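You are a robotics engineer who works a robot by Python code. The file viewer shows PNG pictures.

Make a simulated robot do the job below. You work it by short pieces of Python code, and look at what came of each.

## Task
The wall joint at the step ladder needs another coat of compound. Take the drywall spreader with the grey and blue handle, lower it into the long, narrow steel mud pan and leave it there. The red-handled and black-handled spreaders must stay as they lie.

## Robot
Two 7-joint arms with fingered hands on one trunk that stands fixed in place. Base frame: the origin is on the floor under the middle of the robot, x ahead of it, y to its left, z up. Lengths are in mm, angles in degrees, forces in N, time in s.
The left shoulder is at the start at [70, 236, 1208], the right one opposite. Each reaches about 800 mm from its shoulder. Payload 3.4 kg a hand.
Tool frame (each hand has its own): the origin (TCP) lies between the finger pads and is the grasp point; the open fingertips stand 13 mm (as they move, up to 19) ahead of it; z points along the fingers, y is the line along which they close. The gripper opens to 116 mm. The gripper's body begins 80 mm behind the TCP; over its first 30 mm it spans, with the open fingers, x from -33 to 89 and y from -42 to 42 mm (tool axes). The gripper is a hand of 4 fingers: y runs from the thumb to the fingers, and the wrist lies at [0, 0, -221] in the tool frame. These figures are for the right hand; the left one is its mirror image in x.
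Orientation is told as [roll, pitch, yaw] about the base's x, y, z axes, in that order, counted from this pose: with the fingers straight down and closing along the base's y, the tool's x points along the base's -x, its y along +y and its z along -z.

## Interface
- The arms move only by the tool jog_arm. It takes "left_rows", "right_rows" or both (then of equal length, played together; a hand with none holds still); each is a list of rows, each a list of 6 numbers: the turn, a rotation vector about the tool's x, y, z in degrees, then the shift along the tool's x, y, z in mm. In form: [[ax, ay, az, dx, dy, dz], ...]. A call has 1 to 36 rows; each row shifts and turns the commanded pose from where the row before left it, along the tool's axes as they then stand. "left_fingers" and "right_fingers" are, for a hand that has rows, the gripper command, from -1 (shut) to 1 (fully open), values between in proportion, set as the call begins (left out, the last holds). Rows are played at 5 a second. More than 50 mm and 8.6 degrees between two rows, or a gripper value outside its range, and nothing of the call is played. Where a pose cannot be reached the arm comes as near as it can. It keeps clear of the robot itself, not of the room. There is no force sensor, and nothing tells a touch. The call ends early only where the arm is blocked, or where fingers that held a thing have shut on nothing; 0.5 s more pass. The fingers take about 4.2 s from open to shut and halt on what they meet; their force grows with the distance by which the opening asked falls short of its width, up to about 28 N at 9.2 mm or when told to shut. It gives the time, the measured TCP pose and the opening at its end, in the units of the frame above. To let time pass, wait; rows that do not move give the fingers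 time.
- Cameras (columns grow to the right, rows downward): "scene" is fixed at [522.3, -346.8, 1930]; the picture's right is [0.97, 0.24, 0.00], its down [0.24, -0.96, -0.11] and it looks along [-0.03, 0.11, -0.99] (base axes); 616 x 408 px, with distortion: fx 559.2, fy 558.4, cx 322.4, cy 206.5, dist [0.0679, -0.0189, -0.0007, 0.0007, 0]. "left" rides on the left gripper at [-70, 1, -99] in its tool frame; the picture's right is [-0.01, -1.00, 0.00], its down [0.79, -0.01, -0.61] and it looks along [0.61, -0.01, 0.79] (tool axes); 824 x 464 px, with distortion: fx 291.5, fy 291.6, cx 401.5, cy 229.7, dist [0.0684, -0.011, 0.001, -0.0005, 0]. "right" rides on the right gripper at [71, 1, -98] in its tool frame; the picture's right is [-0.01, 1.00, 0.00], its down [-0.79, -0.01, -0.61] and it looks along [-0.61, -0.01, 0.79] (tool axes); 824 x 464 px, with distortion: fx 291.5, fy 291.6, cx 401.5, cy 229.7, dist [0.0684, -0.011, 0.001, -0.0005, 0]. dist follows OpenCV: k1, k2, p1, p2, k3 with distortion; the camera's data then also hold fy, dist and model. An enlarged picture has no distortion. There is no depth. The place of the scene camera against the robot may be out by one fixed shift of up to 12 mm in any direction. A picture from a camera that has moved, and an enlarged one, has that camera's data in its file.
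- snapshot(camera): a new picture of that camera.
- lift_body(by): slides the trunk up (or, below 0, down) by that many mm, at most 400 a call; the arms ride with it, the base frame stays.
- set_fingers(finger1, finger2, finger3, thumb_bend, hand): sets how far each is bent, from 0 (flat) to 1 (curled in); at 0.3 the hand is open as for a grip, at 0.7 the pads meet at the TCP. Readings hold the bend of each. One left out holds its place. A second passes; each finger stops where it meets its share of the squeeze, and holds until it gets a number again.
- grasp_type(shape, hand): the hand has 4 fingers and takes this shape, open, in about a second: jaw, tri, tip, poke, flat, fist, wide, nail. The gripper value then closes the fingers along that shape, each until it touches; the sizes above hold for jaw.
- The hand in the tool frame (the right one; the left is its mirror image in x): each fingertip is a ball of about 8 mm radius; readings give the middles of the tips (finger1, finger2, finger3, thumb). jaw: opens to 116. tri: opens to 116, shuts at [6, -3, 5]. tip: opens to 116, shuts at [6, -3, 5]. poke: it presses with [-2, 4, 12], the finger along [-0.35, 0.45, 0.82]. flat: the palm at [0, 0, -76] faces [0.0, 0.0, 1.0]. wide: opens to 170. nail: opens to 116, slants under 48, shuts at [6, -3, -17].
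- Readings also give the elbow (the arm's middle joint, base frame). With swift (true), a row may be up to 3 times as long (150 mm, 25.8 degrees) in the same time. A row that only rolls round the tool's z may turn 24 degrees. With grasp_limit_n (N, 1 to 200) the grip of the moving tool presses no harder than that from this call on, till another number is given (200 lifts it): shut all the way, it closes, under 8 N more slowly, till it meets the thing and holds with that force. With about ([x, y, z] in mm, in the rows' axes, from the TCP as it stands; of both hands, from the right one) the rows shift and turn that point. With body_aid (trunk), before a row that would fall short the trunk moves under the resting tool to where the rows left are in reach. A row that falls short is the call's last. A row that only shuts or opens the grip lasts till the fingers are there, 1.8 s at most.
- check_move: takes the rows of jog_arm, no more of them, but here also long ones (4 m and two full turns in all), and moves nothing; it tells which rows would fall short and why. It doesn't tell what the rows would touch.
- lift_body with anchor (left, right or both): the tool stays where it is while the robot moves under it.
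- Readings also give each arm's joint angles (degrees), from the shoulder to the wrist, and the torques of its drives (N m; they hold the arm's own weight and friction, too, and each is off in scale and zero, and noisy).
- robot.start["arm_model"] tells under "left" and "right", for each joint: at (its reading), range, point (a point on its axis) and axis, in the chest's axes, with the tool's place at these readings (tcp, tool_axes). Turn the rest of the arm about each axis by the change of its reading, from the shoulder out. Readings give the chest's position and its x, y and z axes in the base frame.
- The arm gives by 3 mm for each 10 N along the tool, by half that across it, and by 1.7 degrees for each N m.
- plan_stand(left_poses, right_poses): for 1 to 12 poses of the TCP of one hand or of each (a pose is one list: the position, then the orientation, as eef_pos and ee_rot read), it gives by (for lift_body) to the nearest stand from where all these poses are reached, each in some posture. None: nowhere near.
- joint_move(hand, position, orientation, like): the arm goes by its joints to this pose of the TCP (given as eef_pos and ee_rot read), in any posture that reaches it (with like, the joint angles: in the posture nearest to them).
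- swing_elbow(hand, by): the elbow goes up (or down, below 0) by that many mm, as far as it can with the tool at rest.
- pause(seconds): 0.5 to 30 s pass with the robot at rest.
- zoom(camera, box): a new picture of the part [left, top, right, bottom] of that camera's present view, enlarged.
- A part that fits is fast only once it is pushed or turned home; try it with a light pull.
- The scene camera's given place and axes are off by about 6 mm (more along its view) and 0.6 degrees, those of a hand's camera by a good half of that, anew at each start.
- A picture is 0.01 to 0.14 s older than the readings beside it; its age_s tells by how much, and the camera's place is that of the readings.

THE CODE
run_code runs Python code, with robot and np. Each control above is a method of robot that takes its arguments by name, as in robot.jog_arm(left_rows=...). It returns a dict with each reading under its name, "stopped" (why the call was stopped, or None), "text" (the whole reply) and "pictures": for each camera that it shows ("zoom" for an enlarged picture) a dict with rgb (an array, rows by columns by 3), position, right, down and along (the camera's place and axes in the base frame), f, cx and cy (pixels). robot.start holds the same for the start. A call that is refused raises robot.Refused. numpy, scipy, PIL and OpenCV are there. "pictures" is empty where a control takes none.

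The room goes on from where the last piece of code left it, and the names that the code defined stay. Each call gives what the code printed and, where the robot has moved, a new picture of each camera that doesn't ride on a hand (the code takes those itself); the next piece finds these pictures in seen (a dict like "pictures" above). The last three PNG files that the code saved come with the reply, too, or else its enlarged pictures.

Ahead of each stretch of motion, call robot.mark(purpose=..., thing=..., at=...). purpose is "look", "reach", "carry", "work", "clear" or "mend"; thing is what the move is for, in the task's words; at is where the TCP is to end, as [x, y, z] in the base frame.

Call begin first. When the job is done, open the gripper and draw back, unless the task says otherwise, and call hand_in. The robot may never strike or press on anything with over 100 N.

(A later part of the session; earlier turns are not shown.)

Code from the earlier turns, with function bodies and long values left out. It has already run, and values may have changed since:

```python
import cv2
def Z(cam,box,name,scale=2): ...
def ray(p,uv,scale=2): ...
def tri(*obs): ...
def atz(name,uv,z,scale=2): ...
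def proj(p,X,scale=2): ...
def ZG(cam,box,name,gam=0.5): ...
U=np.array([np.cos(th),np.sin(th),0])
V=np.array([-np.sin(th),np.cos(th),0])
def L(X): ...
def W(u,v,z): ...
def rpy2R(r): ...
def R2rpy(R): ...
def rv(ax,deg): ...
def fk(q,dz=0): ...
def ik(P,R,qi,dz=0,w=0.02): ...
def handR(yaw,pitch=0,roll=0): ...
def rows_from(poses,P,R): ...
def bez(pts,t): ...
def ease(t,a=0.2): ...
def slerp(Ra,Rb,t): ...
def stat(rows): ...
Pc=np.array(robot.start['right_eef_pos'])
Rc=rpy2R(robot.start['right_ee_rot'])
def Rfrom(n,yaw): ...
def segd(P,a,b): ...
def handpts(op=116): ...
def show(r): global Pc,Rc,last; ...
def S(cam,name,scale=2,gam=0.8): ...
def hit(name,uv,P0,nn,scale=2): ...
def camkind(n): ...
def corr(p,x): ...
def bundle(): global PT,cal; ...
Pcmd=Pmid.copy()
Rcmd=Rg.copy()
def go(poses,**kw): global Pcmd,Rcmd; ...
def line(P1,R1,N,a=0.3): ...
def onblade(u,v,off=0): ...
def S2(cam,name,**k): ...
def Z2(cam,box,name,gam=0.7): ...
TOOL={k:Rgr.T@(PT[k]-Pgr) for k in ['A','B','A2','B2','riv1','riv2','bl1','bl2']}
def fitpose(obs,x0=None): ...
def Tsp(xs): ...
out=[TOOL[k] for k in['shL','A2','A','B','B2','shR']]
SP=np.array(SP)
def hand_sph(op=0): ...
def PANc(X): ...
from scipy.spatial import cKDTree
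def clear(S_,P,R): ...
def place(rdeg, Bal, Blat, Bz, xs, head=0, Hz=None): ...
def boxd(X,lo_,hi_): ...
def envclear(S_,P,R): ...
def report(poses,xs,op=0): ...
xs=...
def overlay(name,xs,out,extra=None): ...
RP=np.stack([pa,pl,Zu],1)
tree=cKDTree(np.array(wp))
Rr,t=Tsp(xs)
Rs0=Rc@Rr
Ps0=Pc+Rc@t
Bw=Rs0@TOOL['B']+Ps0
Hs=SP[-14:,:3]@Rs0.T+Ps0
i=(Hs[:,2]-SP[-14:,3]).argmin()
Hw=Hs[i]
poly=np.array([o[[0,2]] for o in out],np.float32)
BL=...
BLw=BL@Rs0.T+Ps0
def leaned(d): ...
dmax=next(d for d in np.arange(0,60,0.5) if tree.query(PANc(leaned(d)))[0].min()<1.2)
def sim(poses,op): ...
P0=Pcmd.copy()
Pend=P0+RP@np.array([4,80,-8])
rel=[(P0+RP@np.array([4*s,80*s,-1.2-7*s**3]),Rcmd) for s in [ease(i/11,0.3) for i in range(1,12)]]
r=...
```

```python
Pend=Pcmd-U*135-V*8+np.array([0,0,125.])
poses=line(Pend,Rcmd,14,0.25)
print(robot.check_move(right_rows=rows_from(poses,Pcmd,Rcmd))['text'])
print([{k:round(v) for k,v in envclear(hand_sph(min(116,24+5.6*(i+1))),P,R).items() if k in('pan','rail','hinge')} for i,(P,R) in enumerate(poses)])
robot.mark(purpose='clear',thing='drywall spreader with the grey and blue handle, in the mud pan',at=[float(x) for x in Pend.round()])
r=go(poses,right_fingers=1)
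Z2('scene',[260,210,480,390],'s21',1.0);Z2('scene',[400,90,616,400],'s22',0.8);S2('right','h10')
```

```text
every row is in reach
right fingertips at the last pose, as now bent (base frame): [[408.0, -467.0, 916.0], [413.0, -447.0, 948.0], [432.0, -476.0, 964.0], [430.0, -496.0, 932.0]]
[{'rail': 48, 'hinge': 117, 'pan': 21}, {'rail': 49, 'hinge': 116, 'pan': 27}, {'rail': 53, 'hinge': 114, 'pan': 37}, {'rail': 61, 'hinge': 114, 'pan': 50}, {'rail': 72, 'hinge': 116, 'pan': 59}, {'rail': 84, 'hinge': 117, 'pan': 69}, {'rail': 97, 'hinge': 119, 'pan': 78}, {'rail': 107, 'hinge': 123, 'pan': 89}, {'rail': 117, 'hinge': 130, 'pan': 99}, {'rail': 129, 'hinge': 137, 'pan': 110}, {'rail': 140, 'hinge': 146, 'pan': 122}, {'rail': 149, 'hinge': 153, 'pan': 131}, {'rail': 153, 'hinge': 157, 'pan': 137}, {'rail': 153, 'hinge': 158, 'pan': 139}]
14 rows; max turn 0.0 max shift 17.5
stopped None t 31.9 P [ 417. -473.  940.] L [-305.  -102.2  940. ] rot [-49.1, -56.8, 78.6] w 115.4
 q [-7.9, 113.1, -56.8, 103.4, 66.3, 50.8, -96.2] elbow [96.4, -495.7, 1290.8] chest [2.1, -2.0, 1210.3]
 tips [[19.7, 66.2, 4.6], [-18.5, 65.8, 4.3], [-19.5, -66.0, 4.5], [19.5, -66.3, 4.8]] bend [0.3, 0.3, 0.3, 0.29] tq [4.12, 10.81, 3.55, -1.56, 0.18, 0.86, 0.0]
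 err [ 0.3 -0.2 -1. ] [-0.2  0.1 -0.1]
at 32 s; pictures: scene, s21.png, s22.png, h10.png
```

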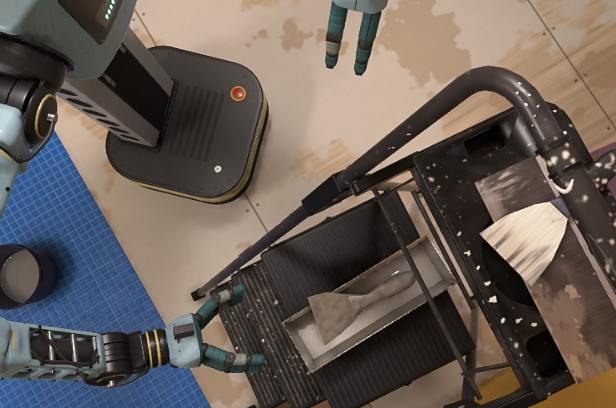

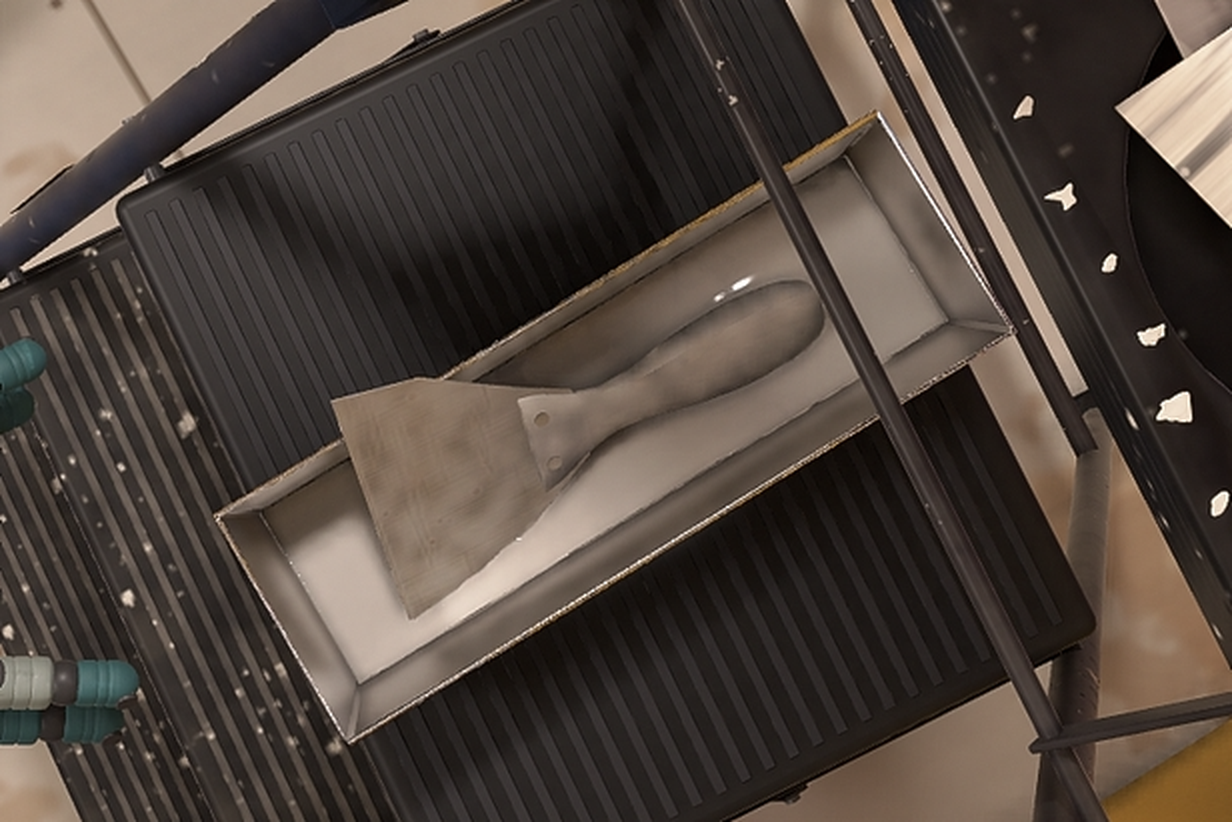

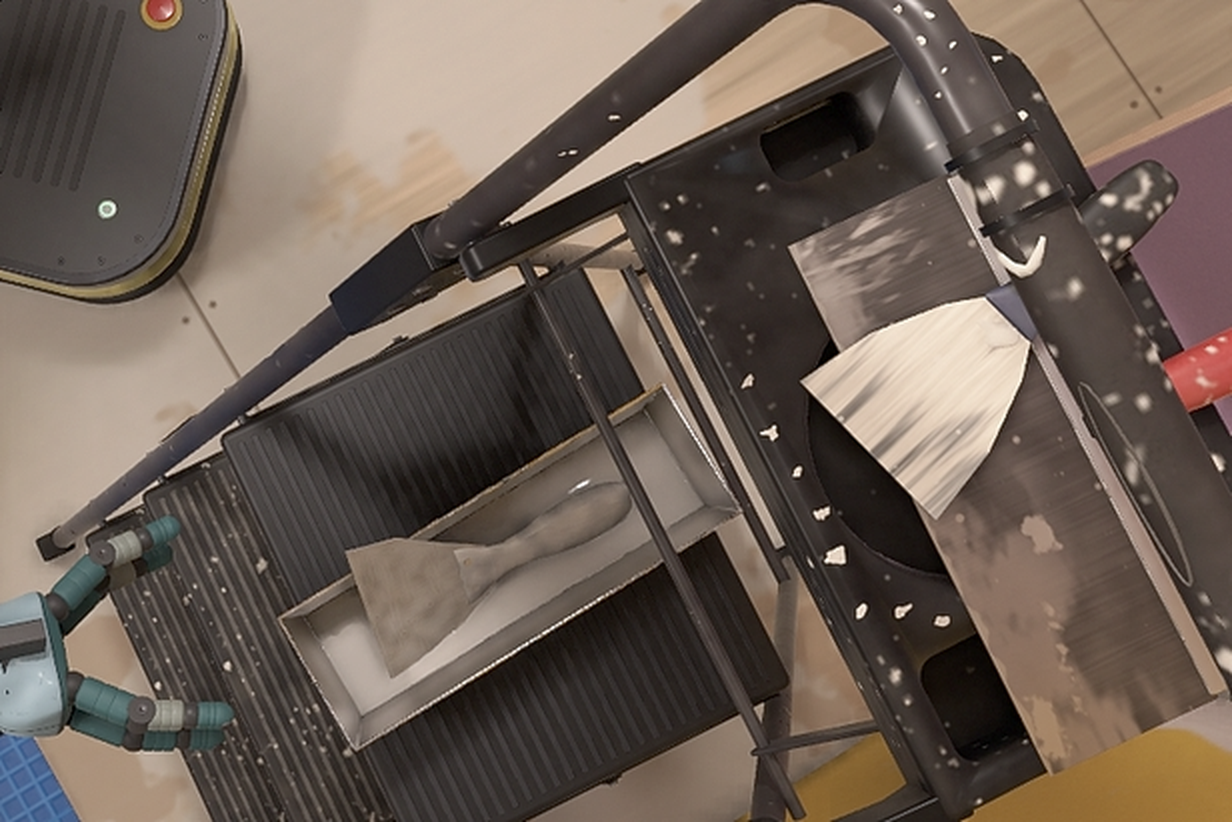

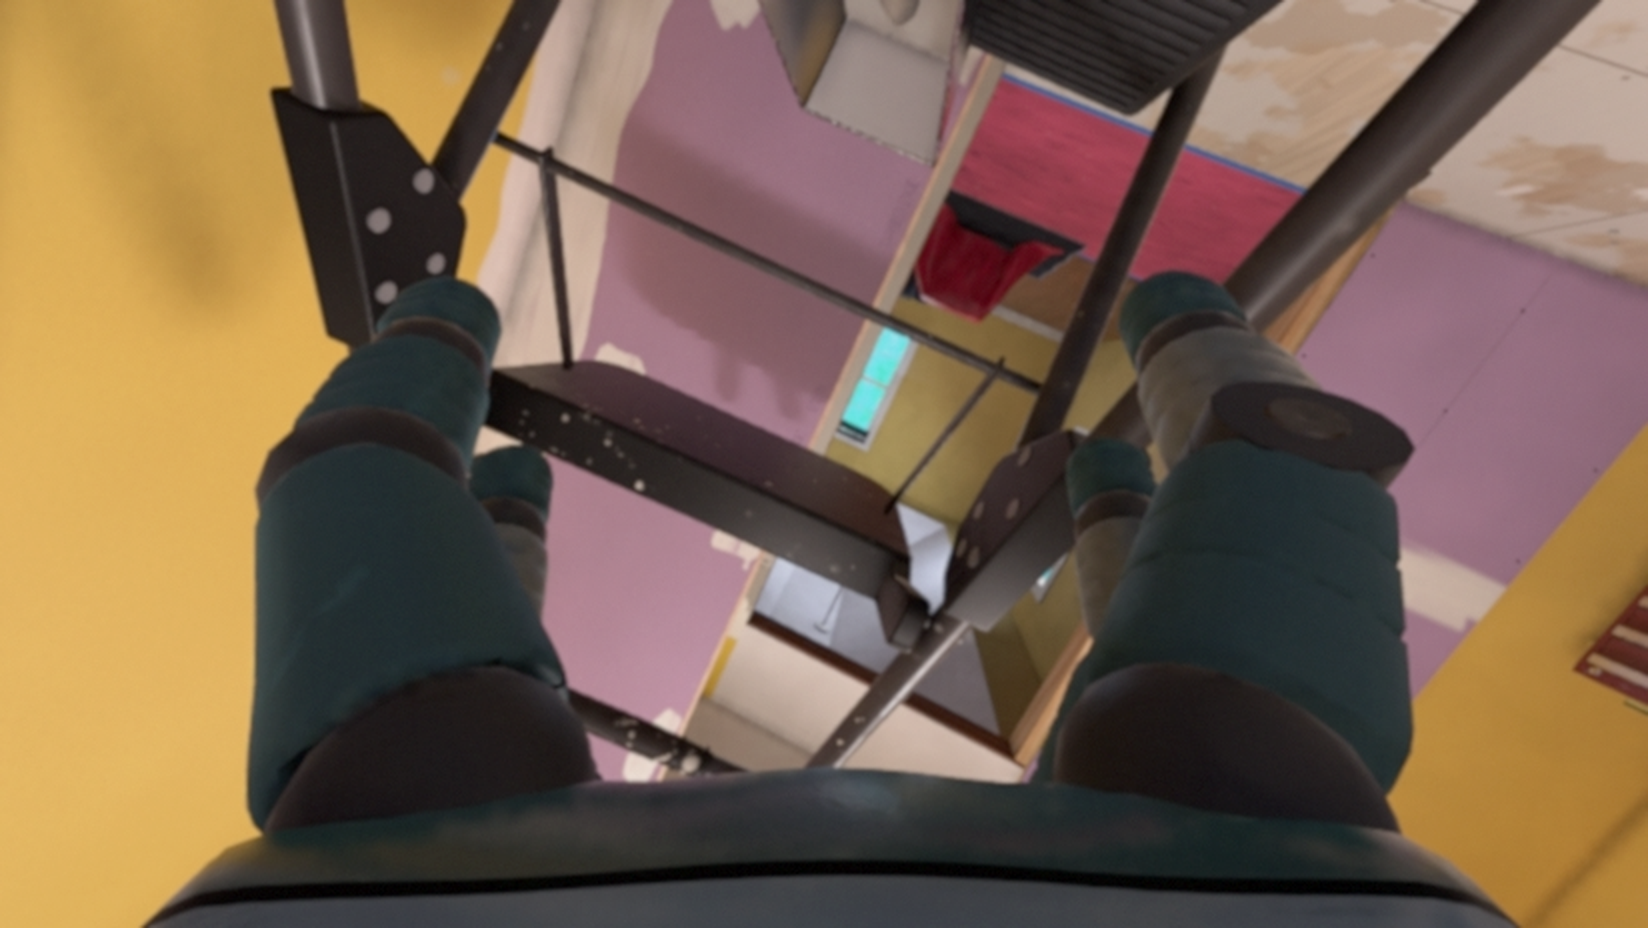

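Request:
hand_in()

```text
Handed in.
```

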